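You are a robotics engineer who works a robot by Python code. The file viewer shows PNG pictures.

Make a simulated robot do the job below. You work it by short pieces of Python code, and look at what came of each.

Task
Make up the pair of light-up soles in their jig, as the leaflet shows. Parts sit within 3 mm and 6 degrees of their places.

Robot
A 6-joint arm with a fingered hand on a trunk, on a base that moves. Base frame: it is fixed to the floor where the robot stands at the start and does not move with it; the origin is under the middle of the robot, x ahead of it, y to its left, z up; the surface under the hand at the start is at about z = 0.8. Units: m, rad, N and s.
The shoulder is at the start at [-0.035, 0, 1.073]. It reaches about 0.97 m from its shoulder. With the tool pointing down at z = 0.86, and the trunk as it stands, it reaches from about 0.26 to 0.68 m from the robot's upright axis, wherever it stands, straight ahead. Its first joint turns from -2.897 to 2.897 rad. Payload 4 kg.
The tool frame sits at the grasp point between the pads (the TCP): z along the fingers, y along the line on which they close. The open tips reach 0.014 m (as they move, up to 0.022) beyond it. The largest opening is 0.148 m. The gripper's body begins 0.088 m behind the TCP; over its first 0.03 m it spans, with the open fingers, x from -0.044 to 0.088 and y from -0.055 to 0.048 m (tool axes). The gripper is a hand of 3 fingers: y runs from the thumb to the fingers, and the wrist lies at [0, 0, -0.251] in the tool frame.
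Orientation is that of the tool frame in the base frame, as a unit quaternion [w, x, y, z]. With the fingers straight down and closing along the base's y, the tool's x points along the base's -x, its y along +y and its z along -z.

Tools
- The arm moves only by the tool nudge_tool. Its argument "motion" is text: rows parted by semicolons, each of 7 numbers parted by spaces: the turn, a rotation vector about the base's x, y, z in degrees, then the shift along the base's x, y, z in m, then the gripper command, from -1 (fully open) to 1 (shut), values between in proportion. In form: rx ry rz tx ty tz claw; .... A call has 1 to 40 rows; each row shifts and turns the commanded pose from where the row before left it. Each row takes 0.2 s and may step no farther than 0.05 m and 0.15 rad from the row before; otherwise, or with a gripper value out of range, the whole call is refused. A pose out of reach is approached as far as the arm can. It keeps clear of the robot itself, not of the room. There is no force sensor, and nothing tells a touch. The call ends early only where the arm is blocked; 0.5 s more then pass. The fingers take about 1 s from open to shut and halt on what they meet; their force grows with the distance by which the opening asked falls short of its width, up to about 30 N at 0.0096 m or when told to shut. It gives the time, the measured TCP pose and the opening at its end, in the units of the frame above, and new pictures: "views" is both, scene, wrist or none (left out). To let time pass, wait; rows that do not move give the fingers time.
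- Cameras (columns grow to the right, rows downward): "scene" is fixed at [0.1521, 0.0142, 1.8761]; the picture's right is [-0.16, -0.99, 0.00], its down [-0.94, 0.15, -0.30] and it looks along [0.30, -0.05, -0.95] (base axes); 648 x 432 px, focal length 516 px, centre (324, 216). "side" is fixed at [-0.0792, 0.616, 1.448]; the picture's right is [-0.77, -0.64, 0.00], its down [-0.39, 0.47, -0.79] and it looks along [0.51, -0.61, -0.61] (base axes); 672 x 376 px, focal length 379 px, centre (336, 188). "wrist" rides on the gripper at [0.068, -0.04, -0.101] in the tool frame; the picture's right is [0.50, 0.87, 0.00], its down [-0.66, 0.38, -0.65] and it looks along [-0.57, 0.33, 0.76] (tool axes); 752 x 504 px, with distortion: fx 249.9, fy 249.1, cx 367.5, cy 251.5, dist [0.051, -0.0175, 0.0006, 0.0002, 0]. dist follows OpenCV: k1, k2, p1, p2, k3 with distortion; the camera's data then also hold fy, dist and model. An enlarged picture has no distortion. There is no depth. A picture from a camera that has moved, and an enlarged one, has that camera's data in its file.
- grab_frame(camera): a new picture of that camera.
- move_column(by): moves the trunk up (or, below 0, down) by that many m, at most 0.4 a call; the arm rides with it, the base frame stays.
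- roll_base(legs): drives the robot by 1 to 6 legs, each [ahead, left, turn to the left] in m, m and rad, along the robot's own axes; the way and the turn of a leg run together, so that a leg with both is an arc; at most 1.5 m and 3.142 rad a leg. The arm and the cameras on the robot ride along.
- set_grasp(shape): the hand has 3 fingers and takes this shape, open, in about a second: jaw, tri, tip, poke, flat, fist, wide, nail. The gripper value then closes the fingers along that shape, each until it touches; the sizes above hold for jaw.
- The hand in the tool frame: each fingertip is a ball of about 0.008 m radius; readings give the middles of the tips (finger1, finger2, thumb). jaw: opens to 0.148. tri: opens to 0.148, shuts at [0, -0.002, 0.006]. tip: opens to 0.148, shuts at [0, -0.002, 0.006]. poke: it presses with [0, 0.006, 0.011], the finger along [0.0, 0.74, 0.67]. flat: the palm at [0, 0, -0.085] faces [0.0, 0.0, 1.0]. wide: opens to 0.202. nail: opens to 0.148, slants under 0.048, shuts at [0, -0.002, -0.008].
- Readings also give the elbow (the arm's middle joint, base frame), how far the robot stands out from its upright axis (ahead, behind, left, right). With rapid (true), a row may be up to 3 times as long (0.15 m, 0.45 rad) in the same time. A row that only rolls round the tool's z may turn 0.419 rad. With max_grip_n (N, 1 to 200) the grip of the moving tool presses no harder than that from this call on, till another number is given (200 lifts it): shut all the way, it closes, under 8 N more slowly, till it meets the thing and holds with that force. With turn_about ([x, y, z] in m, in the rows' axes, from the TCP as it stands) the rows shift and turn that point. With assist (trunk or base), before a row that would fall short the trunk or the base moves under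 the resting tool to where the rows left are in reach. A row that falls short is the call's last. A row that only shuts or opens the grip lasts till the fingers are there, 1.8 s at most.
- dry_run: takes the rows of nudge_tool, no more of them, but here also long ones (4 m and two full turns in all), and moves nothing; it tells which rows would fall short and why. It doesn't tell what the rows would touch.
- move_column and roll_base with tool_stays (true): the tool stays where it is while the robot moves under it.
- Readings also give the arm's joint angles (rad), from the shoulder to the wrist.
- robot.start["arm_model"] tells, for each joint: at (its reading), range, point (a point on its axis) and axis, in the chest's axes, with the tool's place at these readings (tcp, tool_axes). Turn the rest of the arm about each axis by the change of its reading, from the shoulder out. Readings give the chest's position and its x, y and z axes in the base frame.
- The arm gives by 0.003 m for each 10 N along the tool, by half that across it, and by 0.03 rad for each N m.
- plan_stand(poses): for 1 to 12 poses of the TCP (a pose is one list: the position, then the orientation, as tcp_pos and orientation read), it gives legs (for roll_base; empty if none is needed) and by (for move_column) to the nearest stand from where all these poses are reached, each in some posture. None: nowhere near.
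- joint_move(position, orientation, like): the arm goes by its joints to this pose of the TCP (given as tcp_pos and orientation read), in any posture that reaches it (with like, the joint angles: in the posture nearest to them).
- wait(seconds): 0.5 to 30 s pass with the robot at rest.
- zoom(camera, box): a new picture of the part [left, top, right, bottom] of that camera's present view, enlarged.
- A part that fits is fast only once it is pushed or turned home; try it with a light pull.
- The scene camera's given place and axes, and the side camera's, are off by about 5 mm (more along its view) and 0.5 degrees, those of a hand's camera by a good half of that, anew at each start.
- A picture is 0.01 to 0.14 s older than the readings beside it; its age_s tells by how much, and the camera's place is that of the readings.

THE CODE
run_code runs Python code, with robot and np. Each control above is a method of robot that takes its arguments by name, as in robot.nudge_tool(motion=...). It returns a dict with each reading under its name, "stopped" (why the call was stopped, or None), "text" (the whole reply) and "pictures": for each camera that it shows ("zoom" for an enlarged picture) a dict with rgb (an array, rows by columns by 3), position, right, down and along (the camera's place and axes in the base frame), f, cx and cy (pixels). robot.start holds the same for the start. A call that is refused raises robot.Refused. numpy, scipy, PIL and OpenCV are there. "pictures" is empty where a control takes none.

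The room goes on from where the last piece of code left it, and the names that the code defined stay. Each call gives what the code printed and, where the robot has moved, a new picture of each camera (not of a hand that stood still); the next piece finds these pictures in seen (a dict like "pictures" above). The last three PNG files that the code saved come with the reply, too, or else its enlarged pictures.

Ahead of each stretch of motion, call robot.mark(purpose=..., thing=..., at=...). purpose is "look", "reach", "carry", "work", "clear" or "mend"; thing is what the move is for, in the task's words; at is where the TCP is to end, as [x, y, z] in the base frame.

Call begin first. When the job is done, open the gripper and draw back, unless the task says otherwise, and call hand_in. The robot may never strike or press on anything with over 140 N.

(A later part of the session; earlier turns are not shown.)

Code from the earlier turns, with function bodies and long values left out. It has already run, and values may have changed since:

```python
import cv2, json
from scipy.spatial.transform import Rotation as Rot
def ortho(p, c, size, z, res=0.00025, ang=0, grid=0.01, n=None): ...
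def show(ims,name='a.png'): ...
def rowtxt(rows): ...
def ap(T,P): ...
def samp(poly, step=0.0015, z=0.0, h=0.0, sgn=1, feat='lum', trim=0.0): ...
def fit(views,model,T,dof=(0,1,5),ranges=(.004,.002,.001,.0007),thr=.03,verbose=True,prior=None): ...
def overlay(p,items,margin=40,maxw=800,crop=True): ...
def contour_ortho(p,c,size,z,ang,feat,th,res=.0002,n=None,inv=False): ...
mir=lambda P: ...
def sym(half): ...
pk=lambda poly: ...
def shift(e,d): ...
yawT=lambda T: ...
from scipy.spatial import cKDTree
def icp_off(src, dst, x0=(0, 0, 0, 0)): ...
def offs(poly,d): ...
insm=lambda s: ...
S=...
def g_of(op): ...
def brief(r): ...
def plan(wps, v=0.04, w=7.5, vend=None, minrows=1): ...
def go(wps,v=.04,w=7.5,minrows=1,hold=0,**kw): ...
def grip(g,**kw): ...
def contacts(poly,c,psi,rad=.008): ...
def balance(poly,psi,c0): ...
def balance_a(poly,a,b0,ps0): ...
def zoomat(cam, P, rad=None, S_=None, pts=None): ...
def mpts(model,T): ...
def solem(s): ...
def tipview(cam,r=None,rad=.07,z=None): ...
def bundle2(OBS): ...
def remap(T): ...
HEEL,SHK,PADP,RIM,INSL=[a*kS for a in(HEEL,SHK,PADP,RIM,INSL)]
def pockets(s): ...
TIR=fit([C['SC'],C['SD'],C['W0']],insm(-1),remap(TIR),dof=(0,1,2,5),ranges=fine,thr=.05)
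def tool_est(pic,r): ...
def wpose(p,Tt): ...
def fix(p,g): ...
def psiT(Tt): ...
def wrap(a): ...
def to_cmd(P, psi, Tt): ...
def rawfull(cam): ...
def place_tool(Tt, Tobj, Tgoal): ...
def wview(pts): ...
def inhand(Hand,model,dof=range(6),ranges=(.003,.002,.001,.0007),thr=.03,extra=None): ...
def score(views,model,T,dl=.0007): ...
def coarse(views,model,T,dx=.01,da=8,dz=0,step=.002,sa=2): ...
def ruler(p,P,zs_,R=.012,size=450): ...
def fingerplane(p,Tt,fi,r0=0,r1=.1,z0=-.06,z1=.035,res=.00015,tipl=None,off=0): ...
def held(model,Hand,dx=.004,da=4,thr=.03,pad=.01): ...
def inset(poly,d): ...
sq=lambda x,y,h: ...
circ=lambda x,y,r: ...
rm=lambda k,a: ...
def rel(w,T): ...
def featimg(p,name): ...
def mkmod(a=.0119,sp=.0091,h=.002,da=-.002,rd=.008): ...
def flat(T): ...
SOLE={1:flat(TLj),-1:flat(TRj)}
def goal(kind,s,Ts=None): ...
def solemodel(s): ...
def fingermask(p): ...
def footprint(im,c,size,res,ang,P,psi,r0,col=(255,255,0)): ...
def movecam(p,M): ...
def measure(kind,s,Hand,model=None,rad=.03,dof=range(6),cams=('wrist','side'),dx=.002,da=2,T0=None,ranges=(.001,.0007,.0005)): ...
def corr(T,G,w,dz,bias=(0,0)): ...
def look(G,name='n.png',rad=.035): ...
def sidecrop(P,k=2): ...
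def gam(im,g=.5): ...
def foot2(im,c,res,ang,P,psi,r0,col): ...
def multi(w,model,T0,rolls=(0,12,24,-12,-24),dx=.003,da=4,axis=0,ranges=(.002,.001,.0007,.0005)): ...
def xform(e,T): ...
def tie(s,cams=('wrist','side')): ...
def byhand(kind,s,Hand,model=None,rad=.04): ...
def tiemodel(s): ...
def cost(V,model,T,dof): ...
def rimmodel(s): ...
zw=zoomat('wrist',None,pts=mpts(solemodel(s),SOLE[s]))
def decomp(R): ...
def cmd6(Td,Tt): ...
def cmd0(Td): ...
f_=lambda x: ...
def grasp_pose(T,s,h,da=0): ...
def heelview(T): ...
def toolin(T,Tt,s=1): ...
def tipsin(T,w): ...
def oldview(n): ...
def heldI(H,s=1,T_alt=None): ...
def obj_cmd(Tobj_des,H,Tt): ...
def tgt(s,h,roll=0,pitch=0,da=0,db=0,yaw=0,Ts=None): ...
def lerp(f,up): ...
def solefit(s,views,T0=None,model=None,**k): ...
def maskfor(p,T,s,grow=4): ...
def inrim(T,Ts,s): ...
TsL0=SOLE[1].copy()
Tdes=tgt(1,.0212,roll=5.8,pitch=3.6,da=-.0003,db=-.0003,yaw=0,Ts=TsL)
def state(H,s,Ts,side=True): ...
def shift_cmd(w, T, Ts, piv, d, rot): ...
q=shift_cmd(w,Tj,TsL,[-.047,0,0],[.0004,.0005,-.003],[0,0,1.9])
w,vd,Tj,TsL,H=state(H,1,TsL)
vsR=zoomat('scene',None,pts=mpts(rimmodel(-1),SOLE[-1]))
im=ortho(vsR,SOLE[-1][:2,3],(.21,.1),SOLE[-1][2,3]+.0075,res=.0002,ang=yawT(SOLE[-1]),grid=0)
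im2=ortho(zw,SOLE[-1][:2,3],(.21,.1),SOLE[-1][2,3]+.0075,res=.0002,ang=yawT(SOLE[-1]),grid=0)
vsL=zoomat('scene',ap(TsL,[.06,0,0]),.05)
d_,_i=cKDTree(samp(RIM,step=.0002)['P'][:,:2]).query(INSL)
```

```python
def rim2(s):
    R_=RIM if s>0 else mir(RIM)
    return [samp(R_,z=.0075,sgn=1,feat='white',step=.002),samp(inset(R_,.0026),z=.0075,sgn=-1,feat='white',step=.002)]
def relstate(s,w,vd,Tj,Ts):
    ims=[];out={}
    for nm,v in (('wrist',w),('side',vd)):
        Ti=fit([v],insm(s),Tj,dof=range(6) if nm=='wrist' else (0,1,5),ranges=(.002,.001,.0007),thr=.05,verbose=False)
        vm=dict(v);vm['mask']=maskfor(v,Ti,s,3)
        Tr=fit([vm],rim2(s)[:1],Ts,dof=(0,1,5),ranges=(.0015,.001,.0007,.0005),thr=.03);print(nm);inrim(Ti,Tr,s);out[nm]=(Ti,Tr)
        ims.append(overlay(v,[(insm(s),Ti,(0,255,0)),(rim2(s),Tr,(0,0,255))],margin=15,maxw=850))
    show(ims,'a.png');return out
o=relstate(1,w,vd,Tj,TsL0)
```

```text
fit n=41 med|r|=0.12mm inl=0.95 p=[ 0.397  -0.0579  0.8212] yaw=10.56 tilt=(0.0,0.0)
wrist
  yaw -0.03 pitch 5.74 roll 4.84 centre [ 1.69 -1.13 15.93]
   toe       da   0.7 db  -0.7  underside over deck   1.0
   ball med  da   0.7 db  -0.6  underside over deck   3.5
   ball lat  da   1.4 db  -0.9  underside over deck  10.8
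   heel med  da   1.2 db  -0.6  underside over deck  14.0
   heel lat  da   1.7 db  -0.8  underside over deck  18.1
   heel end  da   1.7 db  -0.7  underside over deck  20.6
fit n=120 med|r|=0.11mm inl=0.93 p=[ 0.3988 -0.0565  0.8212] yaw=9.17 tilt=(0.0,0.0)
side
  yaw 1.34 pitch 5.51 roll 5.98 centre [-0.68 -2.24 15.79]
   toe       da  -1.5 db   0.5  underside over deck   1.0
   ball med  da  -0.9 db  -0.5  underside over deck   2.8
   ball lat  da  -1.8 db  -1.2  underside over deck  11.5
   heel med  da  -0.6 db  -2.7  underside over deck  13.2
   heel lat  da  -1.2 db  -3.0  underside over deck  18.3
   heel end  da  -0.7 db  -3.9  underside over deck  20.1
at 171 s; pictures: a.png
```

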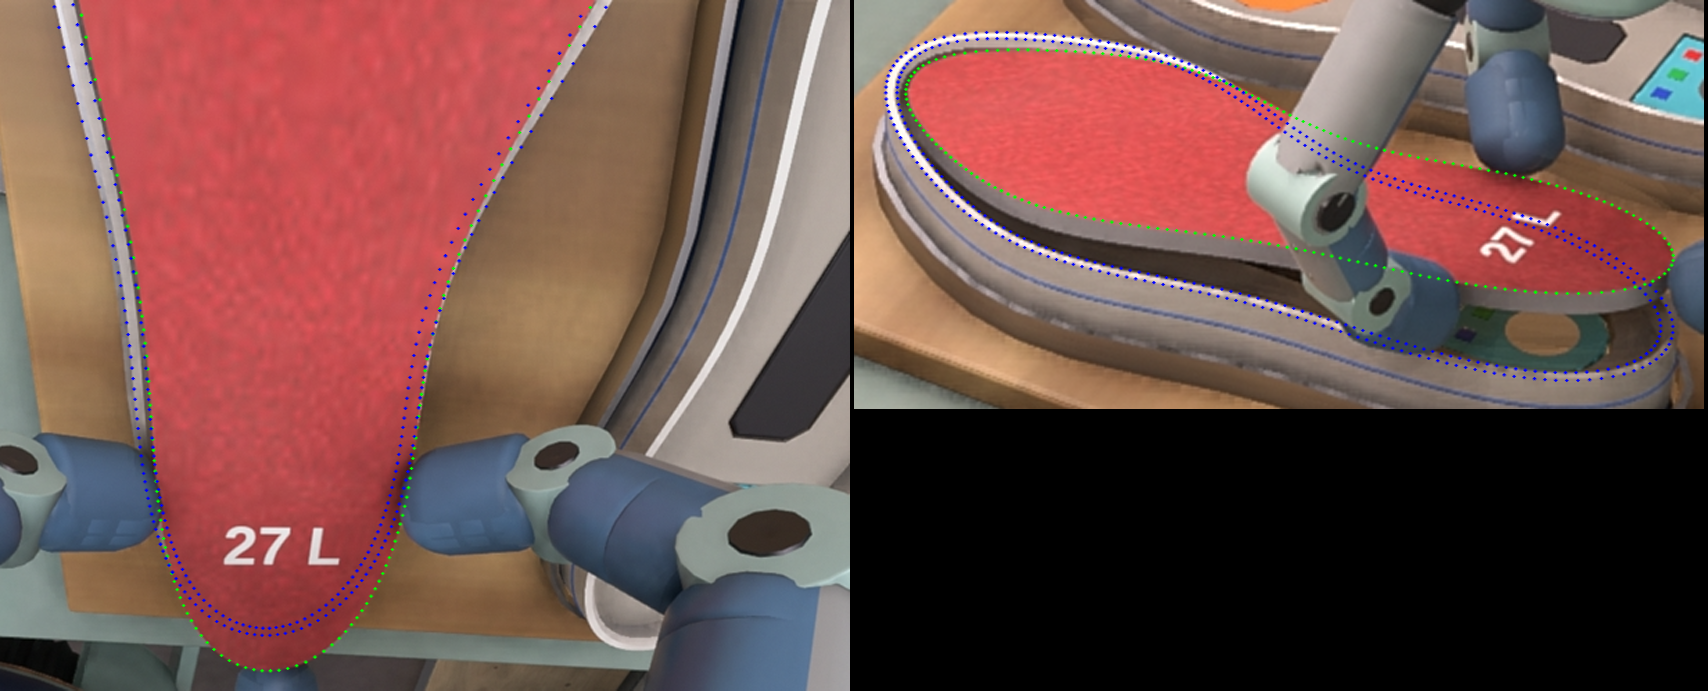

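```python
q=shift_cmd(w,Tj,TsL,[-.047,0,0],[0,0,-.006],[0,0,0]);print(q)
r=go([q],v=.002,hold=0)
w,vd,Tj,TsL,H=state(H,1,TsL0)
o=relstate(1,w,vd,Tj,TsL0)
```

```text
{'p': array([ 0.3336, -0.0698,  0.8415]), 'psi': np.float64(-104.5375584294355), 'tilt': array([-1.6449,  0.1587,  0.    ])}
t=172.9 tcp=[ 0.3356 -0.07    0.8394] psi=-104.48 ztilt=[-0.09 -1.61] open=0.0542 stopped=None | cmd=[ 0.3336 -0.0698  0.8415] psi=-104.54
  tips [[0.0295, 0.0186, -0.0046], [-0.0297, 0.017, -0.0034], [-0.0004, -0.0353, -0.0033]] j [0.372, 0.183, 0.0, 2.531, 0.138, 0.267, 1.321] chest [0.0357, 0.0396, 1.078]
score 14.56 p=[ 0.3997 -0.0584  0.832 ] yaw=10.39 tilt=(3.6,-2.7)
  in tool mm [ 59.34 -27.68   6.12] | tool [ 0.3353 -0.0703  0.8385] psi -104.46 | meas-cmd [ 1.7 -0.5 -3. ]
  tool in insole frame mm [-65.69   0.15   2.99] psi 245.19 tilt [-4.77 -2.73  0.  ] | want [-63.94   1.14] 239.3
  tips z base [0.8437 0.8422 0.8409] in insole frame [[-47.0, -28.6, 10.9], [-99.9, -2.6, 5.0], [-51.4, 32.6, 4.3]] r [34.9 34.2 35.3]
moved in hand [0.31 0.31 0.31] [-1.55 -2.67  0.02]
fit n=291 med|r|=0.10mm inl=0.96 p=[ 0.3996 -0.0587  0.8328] yaw=10.41 tilt=(4.0,-5.5)
fit n=202 med|r|=0.17mm inl=0.72 p=[ 0.399  -0.0578  0.8212] yaw=10.14 tilt=(0.0,0.0)
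  yaw 0.27 pitch 2.97 roll 6.10 centre [ 0.43 -1.01 11.6 ]
   toe       da   0.0 db  -0.0  underside over deck   1.0
   ball med  da   0.1 db  -0.1  underside over deck   0.6
   ball lat  da   0.2 db  -0.6  underside over deck   8.9
   heel med  da   0.2 db  -0.6  underside over deck   6.8
   heel lat  da   0.3 db  -0.9  underside over deck  12.1
   heel end  da   0.3 db  -1.0  underside over deck  11.8
fit n=73 med|r|=0.09mm inl=0.97 p=[ 0.3986 -0.0578  0.8212] yaw=10.33 tilt=(0.0,0.0)
wrist
  yaw 0.06 pitch 3.11 roll 3.30 centre [ 0.97 -0.82 10.77]
   toe       da   0.6 db  -0.4  underside over deck   0.4
   ball med  da   0.6 db  -0.4  underside over deck   1.4
   ball lat  da   0.7 db  -0.6  underside over deck   6.3
   heel med  da   0.7 db  -0.6  underside over deck   7.3
   heel lat  da   0.8 db  -0.6  underside over deck  10.1
   heel end  da   0.9 db  -0.7  underside over deck  11.1
fit n=130 med|r|=0.12mm inl=0.89 p=[ 0.3988 -0.0565  0.8212] yaw=9.13 tilt=(0.0,0.0)
side
  yaw 1.42 pitch 2.97 roll 6.10 centre [ 0.12 -2.45 11.6 ]
   toe       da  -0.1 db   0.5  underside over deck   1.0
   ball med  da   0.5 db  -0.6  underside over deck   0.6
   ball lat  da  -0.9 db  -1.3  underside over deck   8.9
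   heel med  da   0.4 db  -3.0  underside over deck   6.8
   heel lat  da  -0.5 db  -3.3  underside over deck  12.1
   heel end  da   0.0 db  -4.3  underside over deck  11.8
at 173 s; pictures: scene, wrist, side, a.png
```

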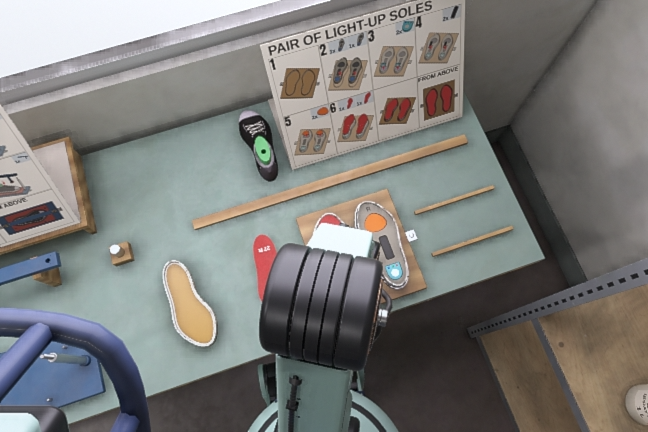

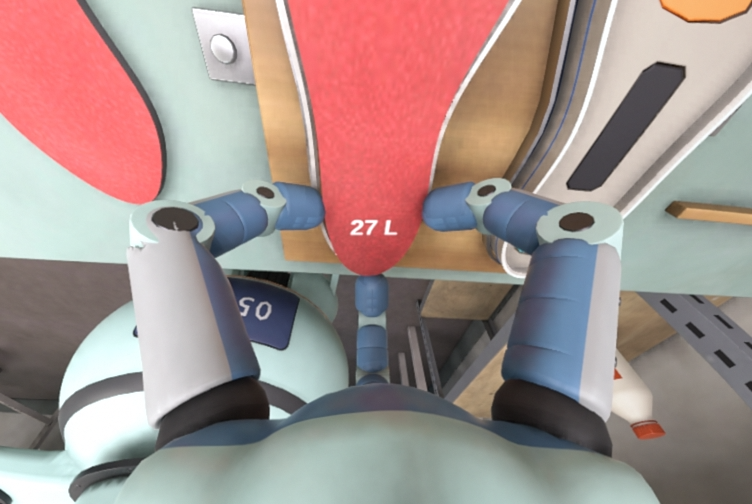

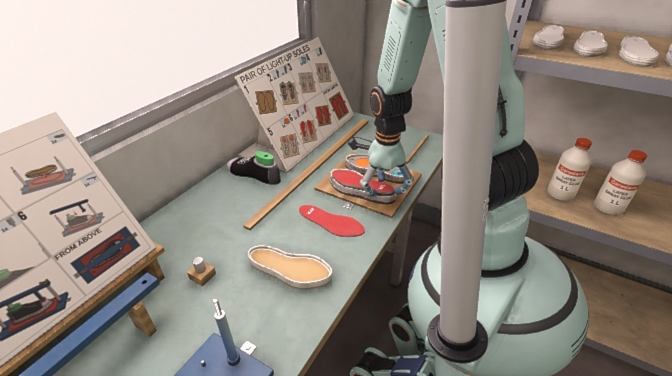

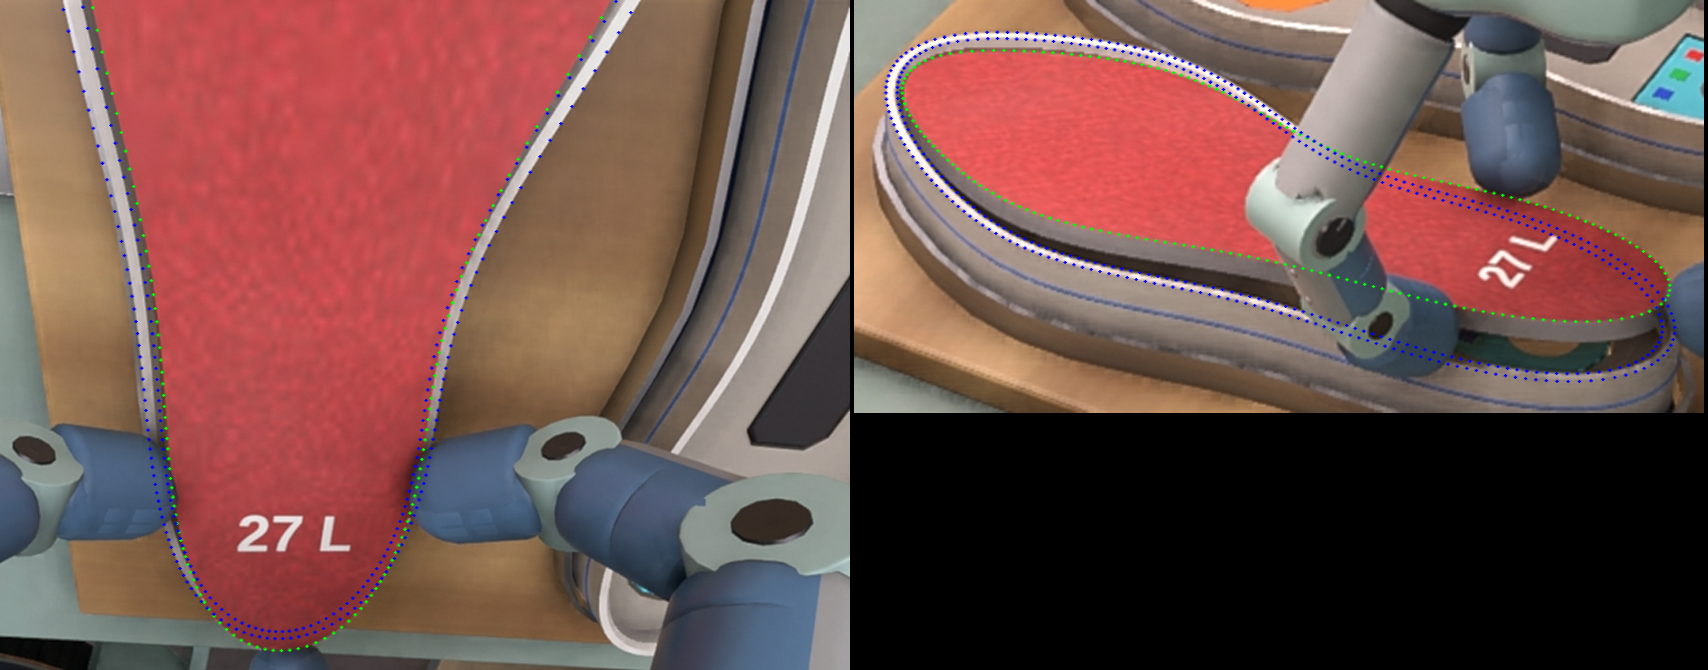

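```python
q=shift_cmd(w,Tj,TsL,[-.047,0,0],[0,.0008,-.0008],[0,0,-.3]);print(q)
r=go([q],v=.002,hold=1)
w,vd,Tj,TsL,H=state(H,1,TsL0)
o=relstate(1,w,vd,Tj,TsL0)
zh=zoomat('wrist',ap(Tj,[-.062,0,0]),.036);zs=zoomat('side',ap(Tj,[-.062,0,0]),.03)
show([gam(zh['rgb'],.7),gam(cv2.resize(zs['rgb'][80:300,200:470],None,fx=3,fy=3,interpolation=cv2.INTER_CUBIC),.7)],'b.png')
```

```text
{'p': array([ 0.3334, -0.0689,  0.8407]), 'psi': np.float64(-104.83755842943549), 'tilt': array([-1.6441,  0.1673,  0.    ])}
t=173.4 tcp=[ 0.3356 -0.0687  0.8399] psi=-104.71 ztilt=[-0.21 -1.59] open=0.0542 stopped=None | cmd=[ 0.3334 -0.0689  0.8407] psi=-104.84
  tips [[0.0295, 0.0186, -0.0046], [-0.0297, 0.017, -0.0034], [-0.0004, -0.0353, -0.0033]] j [0.368, 0.183, 0.0, 2.531, 0.134, 0.265, 1.337] chest [0.0357, 0.0397, 1.078]
score 14.49 p=[ 0.4002 -0.0575  0.8332] yaw=10.24 tilt=(3.5,-4.6)
  in tool mm [ 59.4  -27.51   5.5 ] | tool [ 0.3358 -0.0689  0.8392] psi -104.76 | meas-cmd [ 2.3  0.  -1.5]
  tool in insole frame mm [-65.63   0.57   2.88] psi 245.07 tilt [-6.61 -2.26  0.  ] | want [-63.94   1.14] 239.3
  tips z base [0.8444 0.8429 0.8415] in insole frame [[-47.0, -28.0, 11.6], [-99.8, -2.0, 5.2], [-51.2, 33.0, 3.0]] r [34.9 34.2 35.3]
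moved in hand [-0.04 -0.27  0.25] [ 1.83 -0.46  0.18]
fit n=293 med|r|=0.10mm inl=0.97 p=[ 0.3993 -0.0579  0.8327] yaw=10.30 tilt=(3.7,-5.5)
fit n=197 med|r|=0.21mm inl=0.72 p=[ 0.399  -0.0578  0.8212] yaw=10.13 tilt=(0.0,0.0)
  yaw 0.17 pitch 2.67 roll 6.04 centre [ 0.21 -0.15 11.5 ]
   toe       da  -0.1 db   0.7  underside over deck   1.5
   ball med  da  -0.1 db   0.7  underside over deck   0.8
   ball lat  da   0.0 db   0.2  underside over deck   9.0
   heel med  da  -0.0 db   0.3  underside over deck   6.5
   heel lat  da   0.1 db   0.1  underside over deck  11.7
   heel end  da   0.1 db   0.1  underside over deck  11.2
fit n=73 med|r|=0.12mm inl=0.99 p=[ 0.398  -0.0576  0.8212] yaw=10.34 tilt=(0.0,0.0)
wrist
  yaw -0.10 pitch 2.67 roll 5.17 centre [ 2.14 -0.3  11.98]
   toe       da   1.8 db  -0.0  underside over deck   2.1
   ball med  da   1.6 db   0.2  underside over deck   1.8
   ball lat  da   2.1 db  -0.1  underside over deck   8.9
   heel med  da   1.8 db   0.3  underside over deck   7.4
   heel lat  da   2.1 db   0.1  underside over deck  11.8
   heel end  da   2.0 db   0.3  underside over deck  11.7
fit n=114 med|r|=0.12mm inl=0.90 p=[ 0.3988 -0.0564  0.8212] yaw=9.03 tilt=(0.0,0.0)
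side
  yaw 1.33 pitch 2.67 roll 6.04 centre [ 0.05 -1.54 11.5 ]
   toe       da  -0.2 db   1.2  underside over deck   1.5
   ball med  da   0.4 db   0.2  underside over deck   0.8
   ball lat  da  -0.9 db  -0.5  underside over deck   9.0
   heel med  da   0.3 db  -2.0  underside over deck   6.5
   heel lat  da  -0.6 db  -2.3  underside over deck  11.7
   heel end  da  -0.1 db  -3.2  underside over deck  11.2
at 173 s; pictures: scene, wrist, side, a.png, b.png
```

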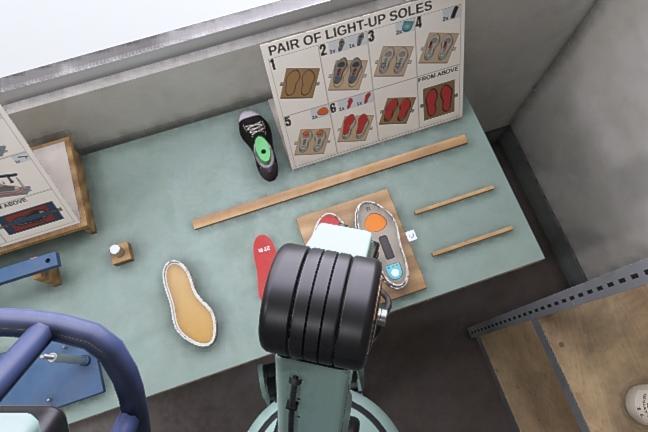

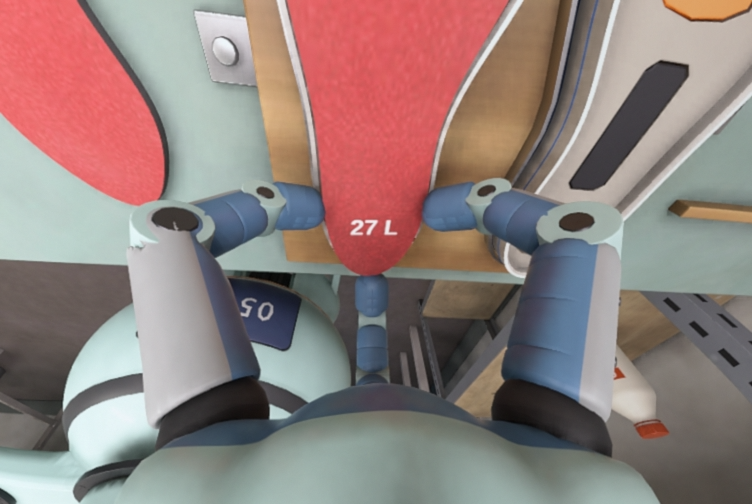

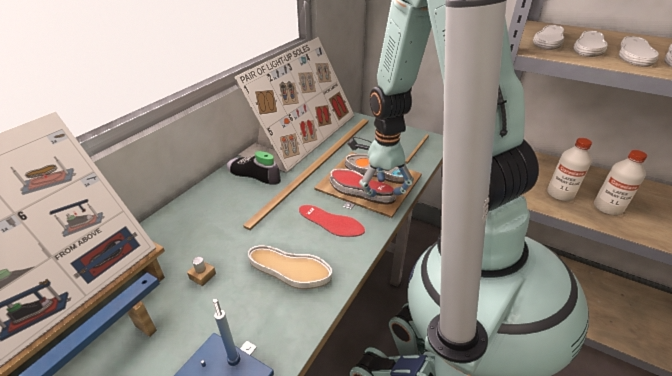

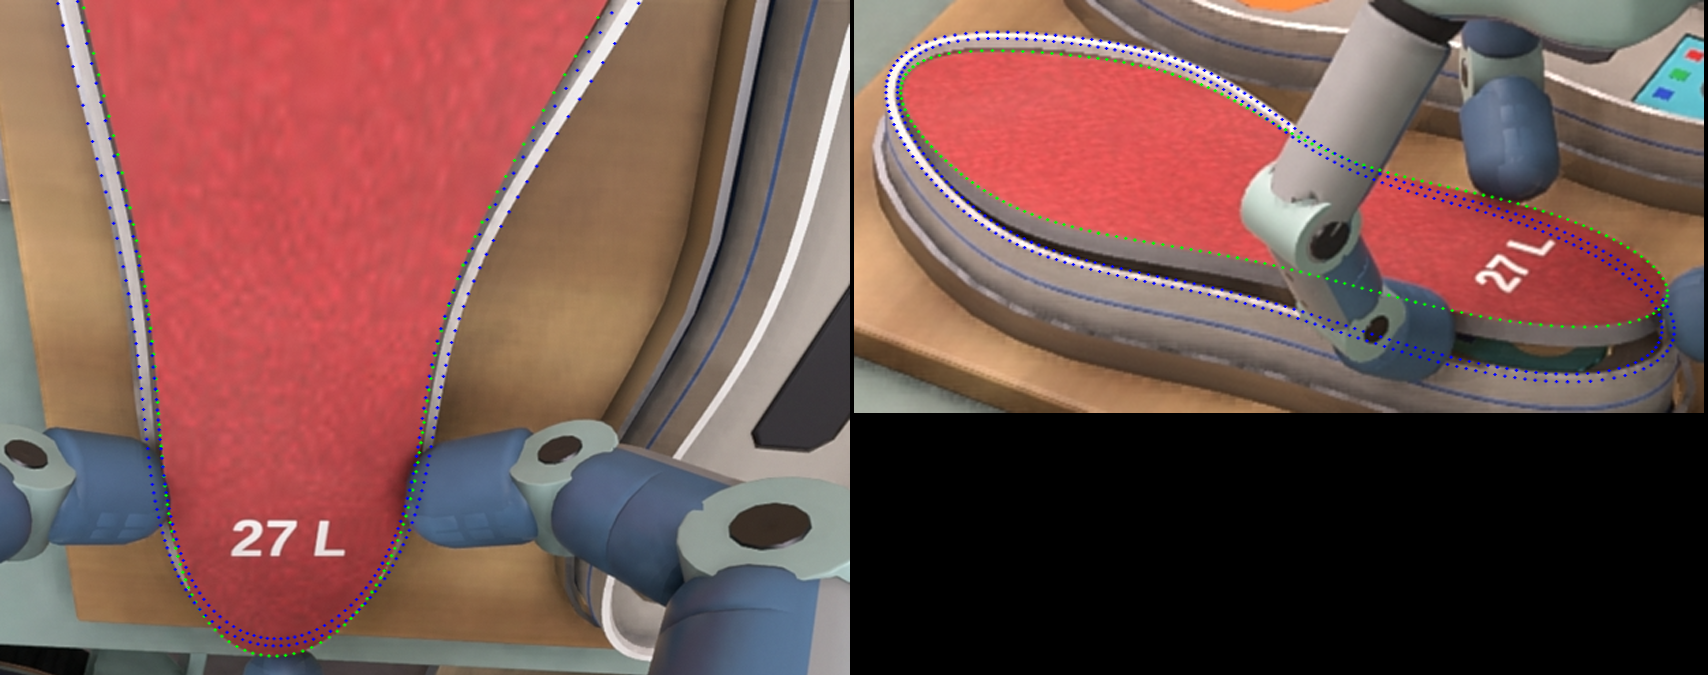

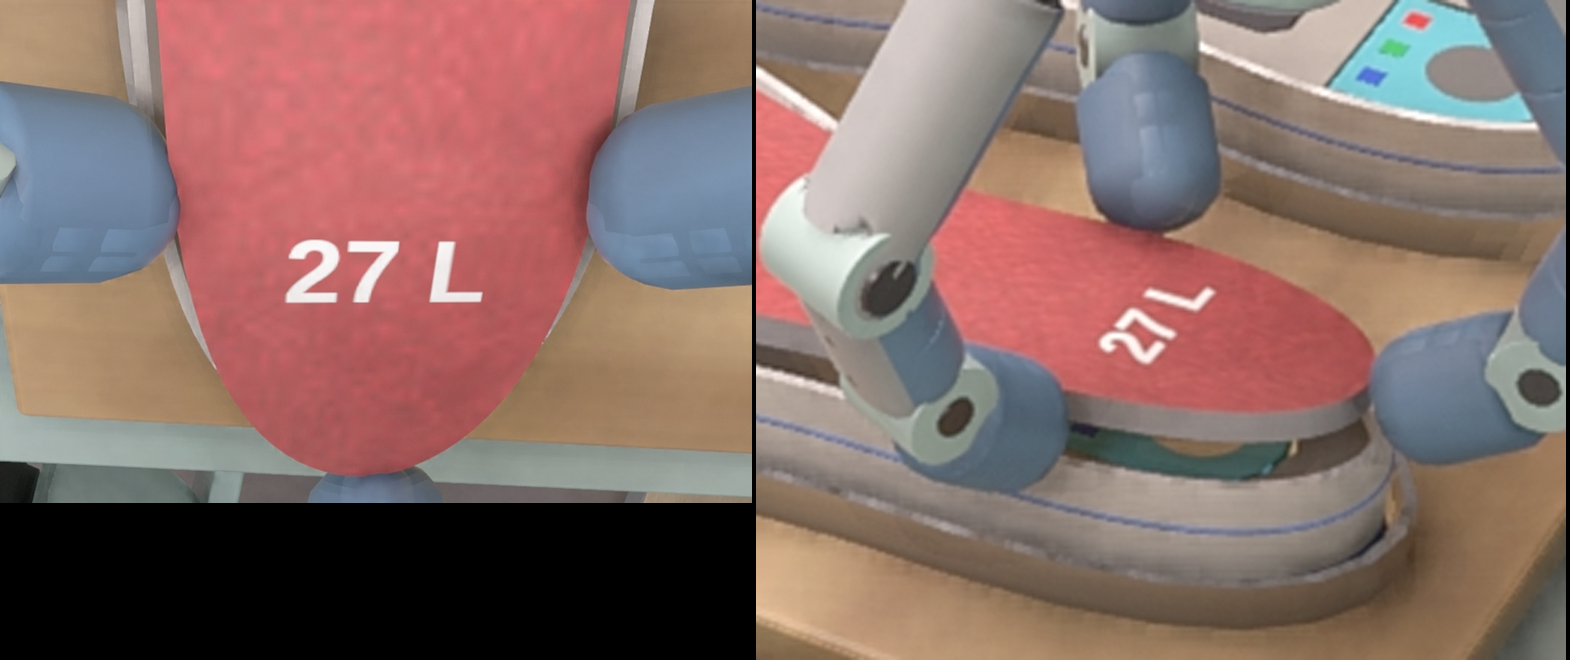

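```python
robot.mark(purpose='clear',thing='left insole (27 L)',at=[float(v) for v in S['p']+[0,0,.003]])
r=go([dict(g=g_of(.064),d=[0,0,.001]),dict(d=[0,0,.002])],v=.002,hold=1)
w=heelview(tgt(1,.0047));vd=zoomat('side',None,pts=mpts(rimmodel(1),SOLE[1]))
Tj=fit([w,vd],insm(1),tgt(1,.005),dof=range(6),ranges=(.004,.002,.001,.0007),thr=.05)
o=relstate(1,w,vd,Tj,TsL0)
show([gam(w['rgb'],.8),vd['rgb']],'b.png')
```

```text
t=174.5 tcp=[ 0.3358 -0.0689  0.8427] psi=-104.82 ztilt=[-0.21 -1.59] open=0.0627 stopped=None | cmd=[ 0.3334 -0.0689  0.8437] psi=-104.84
  tips [[0.0348, 0.0202, 0.0003], [-0.0335, 0.0187, 0.0012], [-0.0006, -0.0402, 0.0008]] j [0.37, 0.173, 0.0, 2.531, 0.131, 0.276, 1.34] chest [0.0356, 0.0396, 1.078]
fit n=305 med|r|=0.15mm inl=0.96 p=[ 0.399  -0.0578  0.8263] yaw=9.84 tilt=(0.1,-0.7)
fit n=122 med|r|=0.12mm inl=1.00 p=[ 0.3997 -0.0579  0.8212] yaw=9.73 tilt=(0.0,0.0)
wrist
  yaw -0.02 pitch -0.64 roll -0.93 centre [0.69 0.47 6.83]
   toe       da   0.7 db   0.4  underside over deck   3.3
   ball med  da   0.7 db   0.4  underside over deck   3.3
   ball lat  da   0.8 db   0.4  underside over deck   1.9
   heel med  da   0.7 db   0.4  underside over deck   2.0
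   heel lat  da   0.8 db   0.4  underside over deck   1.2
   heel end  da   0.7 db   0.4  underside over deck   1.1
fit n=105 med|r|=0.10mm inl=0.96 p=[ 0.3987 -0.0575  0.8212] yaw=9.81 tilt=(0.0,0.0)
side
  yaw 0.05 pitch -0.04 roll 0.73 centre [ 0.18 -0.3   5.07]
   toe       da   0.2 db  -0.2  underside over deck   0.3
   ball med  da   0.2 db  -0.2  underside over deck  -0.1
   ball lat  da   0.2 db  -0.2  underside over deck   0.8
   heel med  da   0.2 db  -0.3  underside over deck   0.0
   heel lat  da   0.2 db  -0.3  underside over deck   0.7
   heel end  da   0.2 db  -0.3  underside over deck   0.3
at 174 s; pictures: scene, wrist, side, a.png, b.png
```

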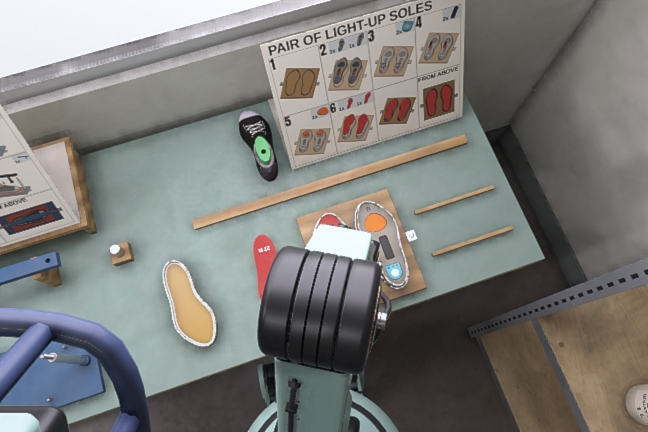

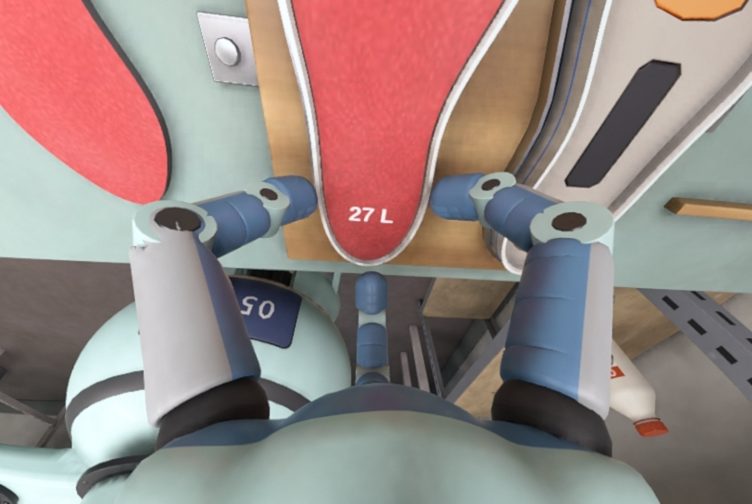

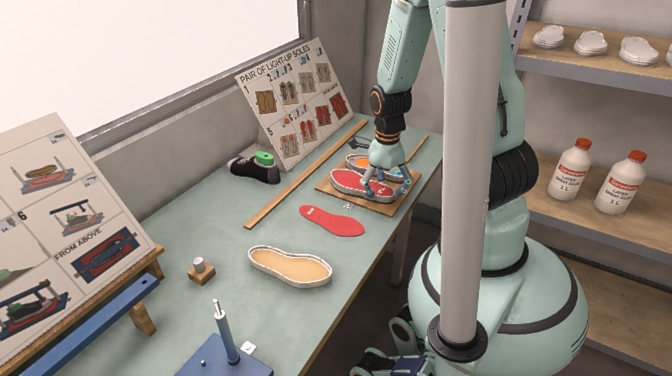

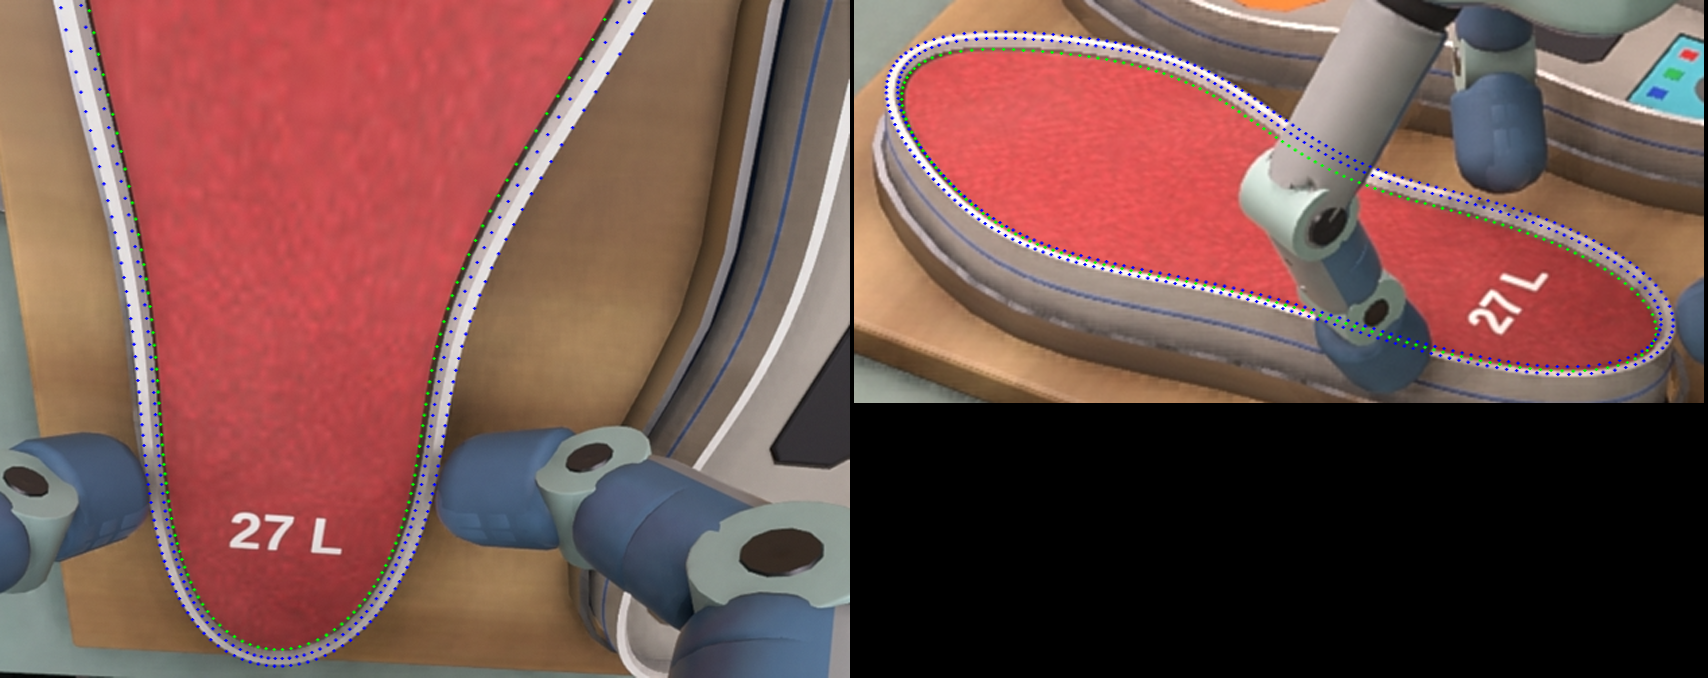

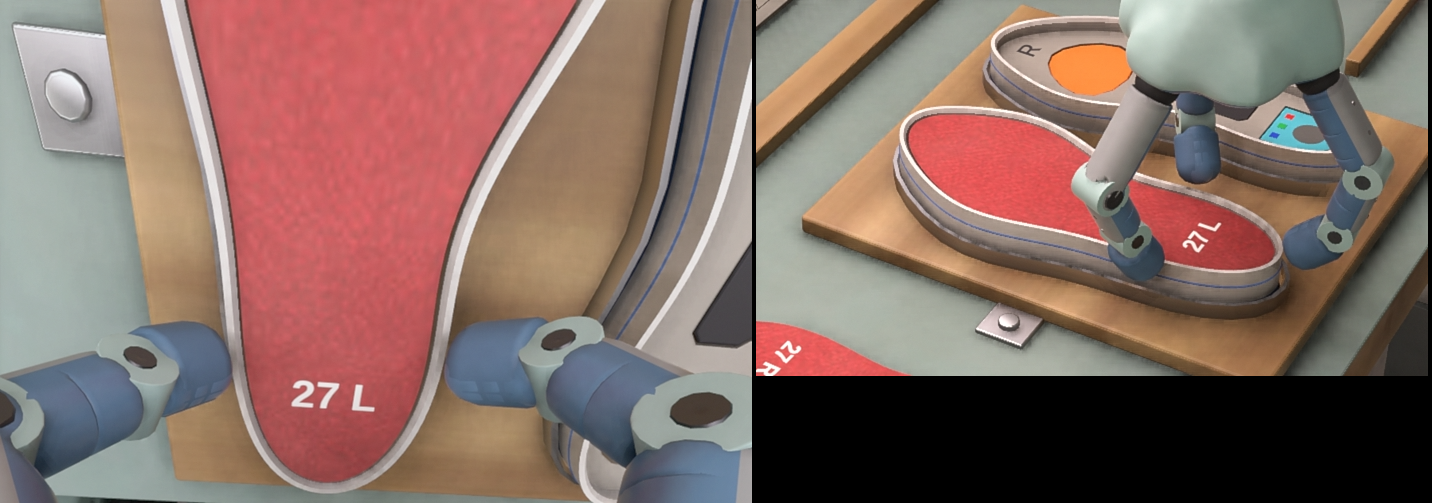

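```python
vsr=zoomat('scene',TIR[:3,3],.11);vdr=zoomat('side',TIR[:3,3],.11);vwr=zoomat('wrist',None,pts=ap(TIR,np.array([[.1,0,0],[.04,.04,0],[.04,-.04,0],[-.02,.03,0],[-.02,-.03,0]])))
TRf=fit([vsr,vdr],insm(-1),TIR,dof=(0,1,2,5),ranges=(.003,.002,.001,.0007),thr=.05)
T0=TRf.copy();T0[2,3]=.8017
TRw=fit([vwr],insm(-1),T0,dof=(0,1,5),ranges=(.004,.002,.001,.0007),thr=.05)
TR0=TRf.copy();TR0[2,3]=.8017;TR0[:2,3]=(TRf[:2,3]+TRw[:2,3])/2
Td=grasp_pose(TR0,-1,.021);print(Td[:3,3],decomp(Td[:3,:3]))
psR=decomp(Td[:3,:3])[0];pe=Td[:3,3]+[-.001,0,.002];p0=S['p'].copy();ps0=S['psi']
wps=[dict(d=[0,0,.014],v=.012),dict(p=np.r_[(p0+(pe-p0)*.3)[:2],.868],psi=ps0+(psR-ps0)*.3,tilt=[0,0,0]),dict(p=np.r_[(p0+(pe-p0)*.85)[:2],.855],psi=ps0+(psR-ps0)*.85,g=g_of(.0605)),dict(p=pe,psi=psR)]
rows,_=plan(wps,.025,8);d=robot.dry_run(motion=rowtxt(rows));print(len(rows),d['text'][:300])
im=ortho(vsr,TR0[:2,3]+[.03,0],(.3,.26),.8,res=.0004,ang=0,grid=0);foot2(im,TR0[:2,3]+[.03,0],.0004,0,Td[:3,3],psR,.038,(0,255,0))
show([im,overlay(vwr,[(insm(-1),TRw,(0,255,0))],crop=False,maxw=750)],'a.png')
```

```text
fit n=306 med|r|=0.07mm inl=1.00 p=[0.3896 0.0871 0.7996] yaw=-172.84 tilt=(0.0,0.0)
fit n=84 med|r|=0.07mm inl=0.98 p=[0.392  0.0872 0.8017] yaw=-172.18 tilt=(0.0,0.0)
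[0.4541 0.0962 0.8227] (np.float64(67.86147771200939), array([0., 0., 0.]))
31 every row is in reach
fingertips at the last pose, as now bent (base frame): [[0.429, 0.127, 0.822], [0.493, 0.1, 0.822], [0.439, 0.058, 0.822]]
at 174 s; pictures: scene, wrist, side, a.png
```

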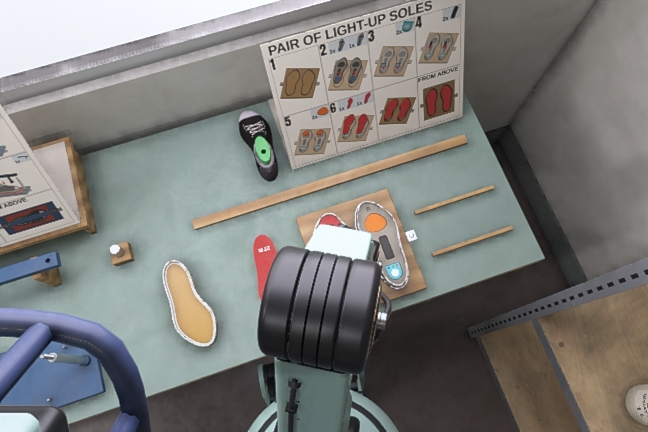

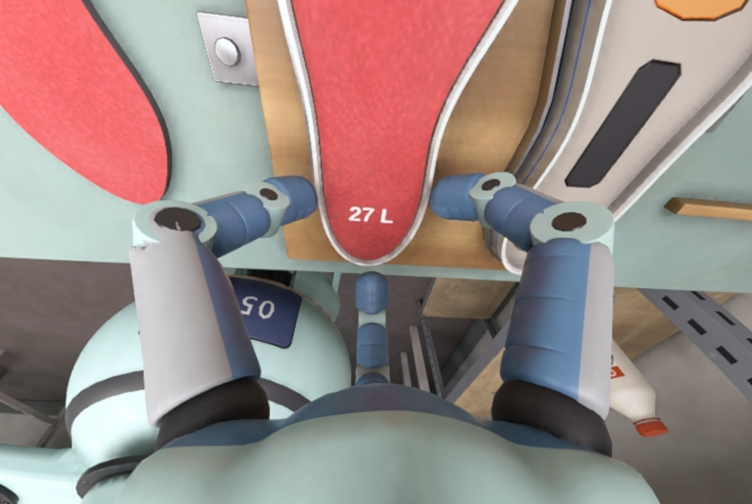

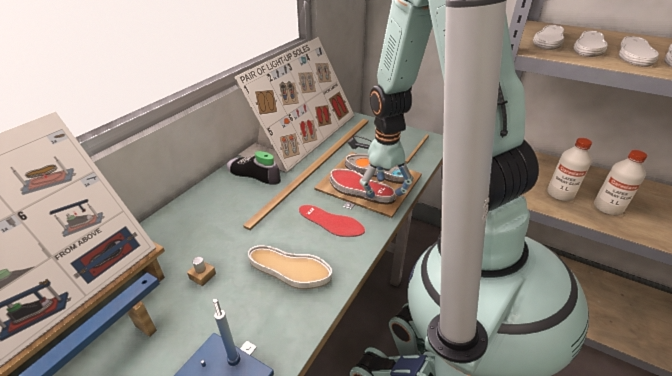

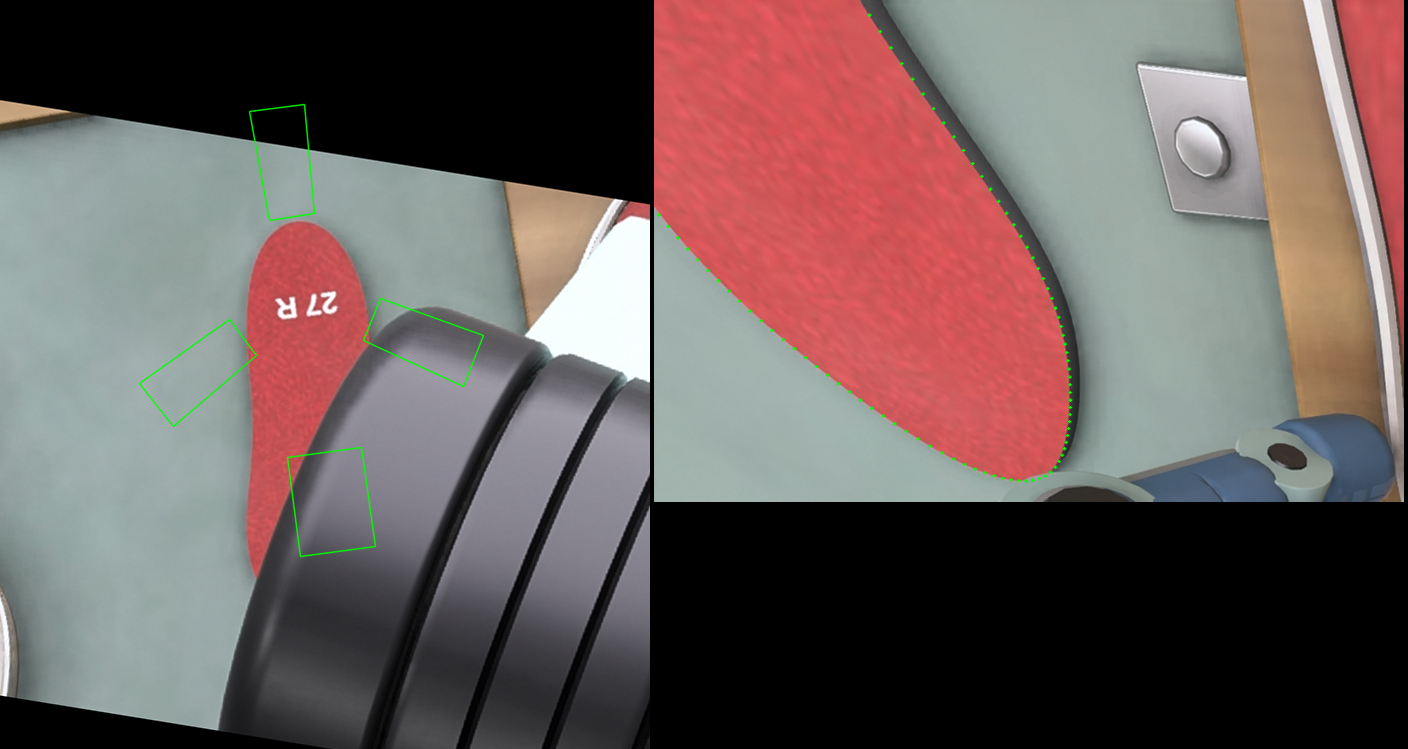

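```python
robot.mark(purpose='reach',thing='right insole (27 R)',at=[float(v) for v in grasp_pose(TR0,-1,.004)[:3,3]])
r=go(wps,v=.025,w=8,hold=1)
w=heelview(TR0);T1=fit([w],insm(-1),TR0,dof=(0,1,2,5),ranges=(.004,.002,.001,.0007),thr=.05);H=rel(w,T1);toolin(T1,w['Tt'],-1);a=tipsin(T1,w)
show([gam(overlay(w,[(insm(-1),T1,(0,255,0))],crop=False,maxw=752),.8),gam(sidecrop(w['Tt'][:3,3]),.8)],'a.png')
```

```text
t=181.1 tcp=[0.4549 0.097  0.8232] psi=67.74 ztilt=[ 0.07 -0.25] open=0.0606 stopped=None | cmd=[0.4531 0.0962 0.8247] psi=67.86
  tips [[0.0327, 0.019, -0.0008], [-0.033, 0.0184, -0.001], [-0.0001, -0.0395, -0.0009]] j [-0.147, 0.363, 0.0, 2.204, -0.072, 0.407, -0.974] chest [0.0357, 0.0397, 1.078]
fit n=121 med|r|=0.04mm inl=1.00 p=[0.3893 0.0885 0.8011] yaw=-172.81 tilt=(0.0,0.0)
  in tool mm [ 56.96 -32.16  22.31] | tool [0.4542 0.0968 0.8233] psi 67.82 | meas-cmd [ 1.1  0.6 -1.4]
  tool in insole frame mm [-65.44  -0.17  22.23] psi 240.62 tilt [ 0.23 -0.06  0.  ] | want [-63.94  -1.14] 240.7
  tips z base [0.824  0.8242 0.8243] in insole frame [[-46.3, -32.8, 22.9], [-103.2, -0.0, 23.2], [-46.2, 34.3, 23.3]] r [37.8 37.8 39.5]
at 181 s; pictures: scene, wrist, side, a.png
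```

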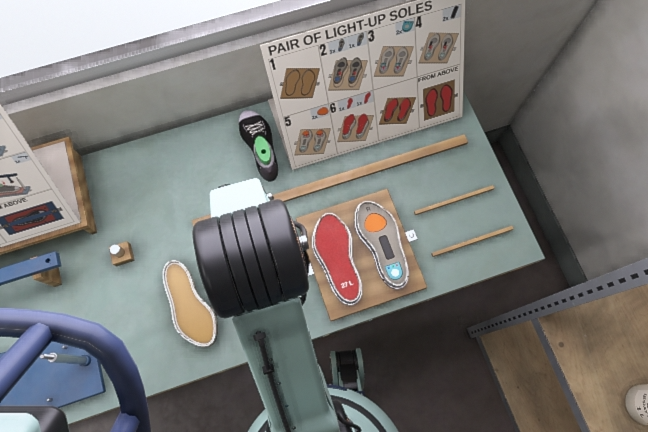

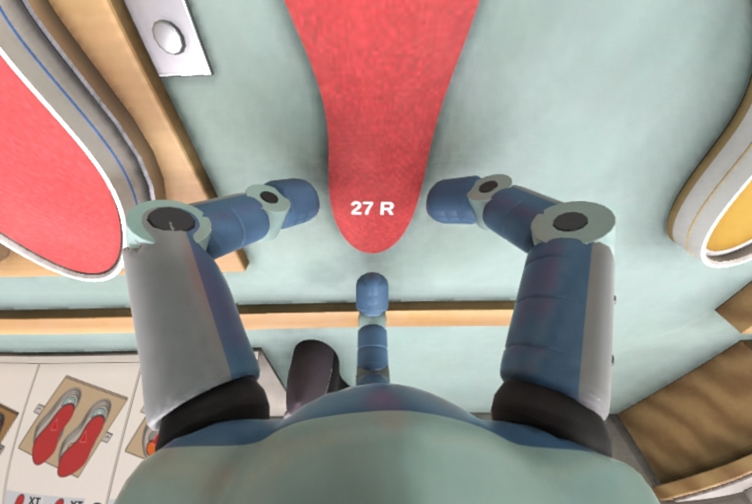

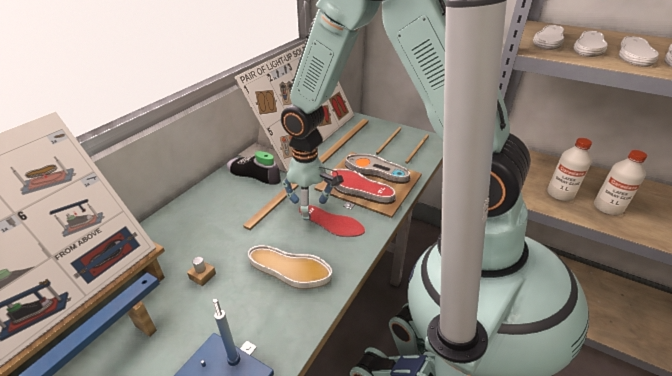

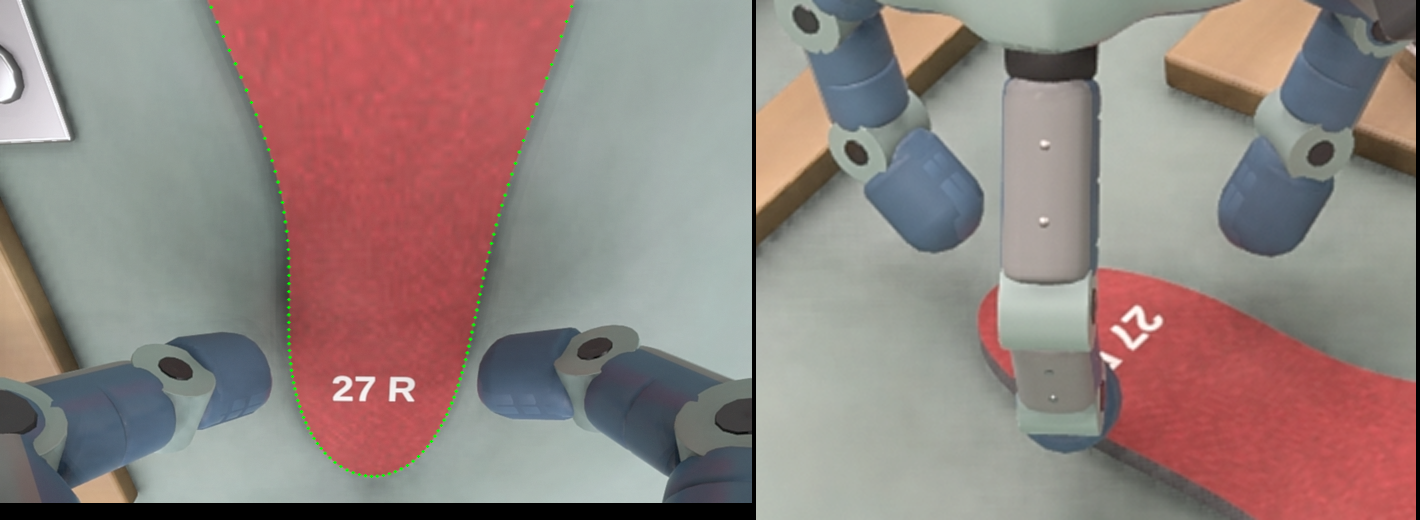

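```python
q=cmd6(grasp_pose(T1,-1,.0068,da=.0004),w['Tt']);print(q)
q1=dict(q);q1['p']=q['p']+[0,0,.007]
r=go([q1,dict(p=q['p'],v=.003)],v=.006,hold=0)
w=heelview(T1);T1=fit([w],insm(-1),T1,dof=(0,1,2,5),ranges=(.003,.002,.001,.0007),thr=.05);H=rel(w,T1);toolin(T1,w['Tt'],-1);a=tipsin(T1,w)
show([gam(overlay(w,[(insm(-1),T1,(0,255,0))],crop=False,maxw=752),.8),gam(sidecrop(w['Tt'][:3,3]),.8)],'a.png')
```

```text
{'p': array([0.4511, 0.097 , 0.8093]), 'psi': np.float64(67.93662058743709), 'tilt': array([ 0.2406, -0.0325,  0.    ])}
t=182.5 tcp=[0.4519 0.096  0.8084] psi=67.85 ztilt=[0.16 0.2 ] open=0.0606 stopped=None | cmd=[0.4511 0.097  0.8093] psi=67.94
  tips [[0.0327, 0.019, -0.0008], [-0.033, 0.0184, -0.001], [-0.0002, -0.0375, -0.0007]] j [-0.143, 0.398, 0.0, 2.215, -0.056, 0.361, -0.991] chest [0.0355, 0.0396, 1.0781]
fit n=122 med|r|=0.05mm inl=0.98 p=[0.3894 0.0877 0.8005] yaw=-172.74 tilt=(0.0,0.0)
  in tool mm [ 54.49 -31.44   7.62] | tool [0.4517 0.0962 0.8083] psi 67.84 | meas-cmd [ 0.6 -0.7 -1. ]
  tool in insole frame mm [-62.89  -0.59   7.76] psi 240.58 tilt [-0.2   0.12  0.  ] | want [-63.94  -1.14] 240.7
  tips z base [0.8092 0.8094 0.8088] in insole frame [[-43.7, -33.2, 8.6], [-100.7, -0.4, 8.8], [-44.6, 32.2, 8.3]] r [37.8 37.8 37.5]
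at 183 s; pictures: scene, wrist, side, a.png
```

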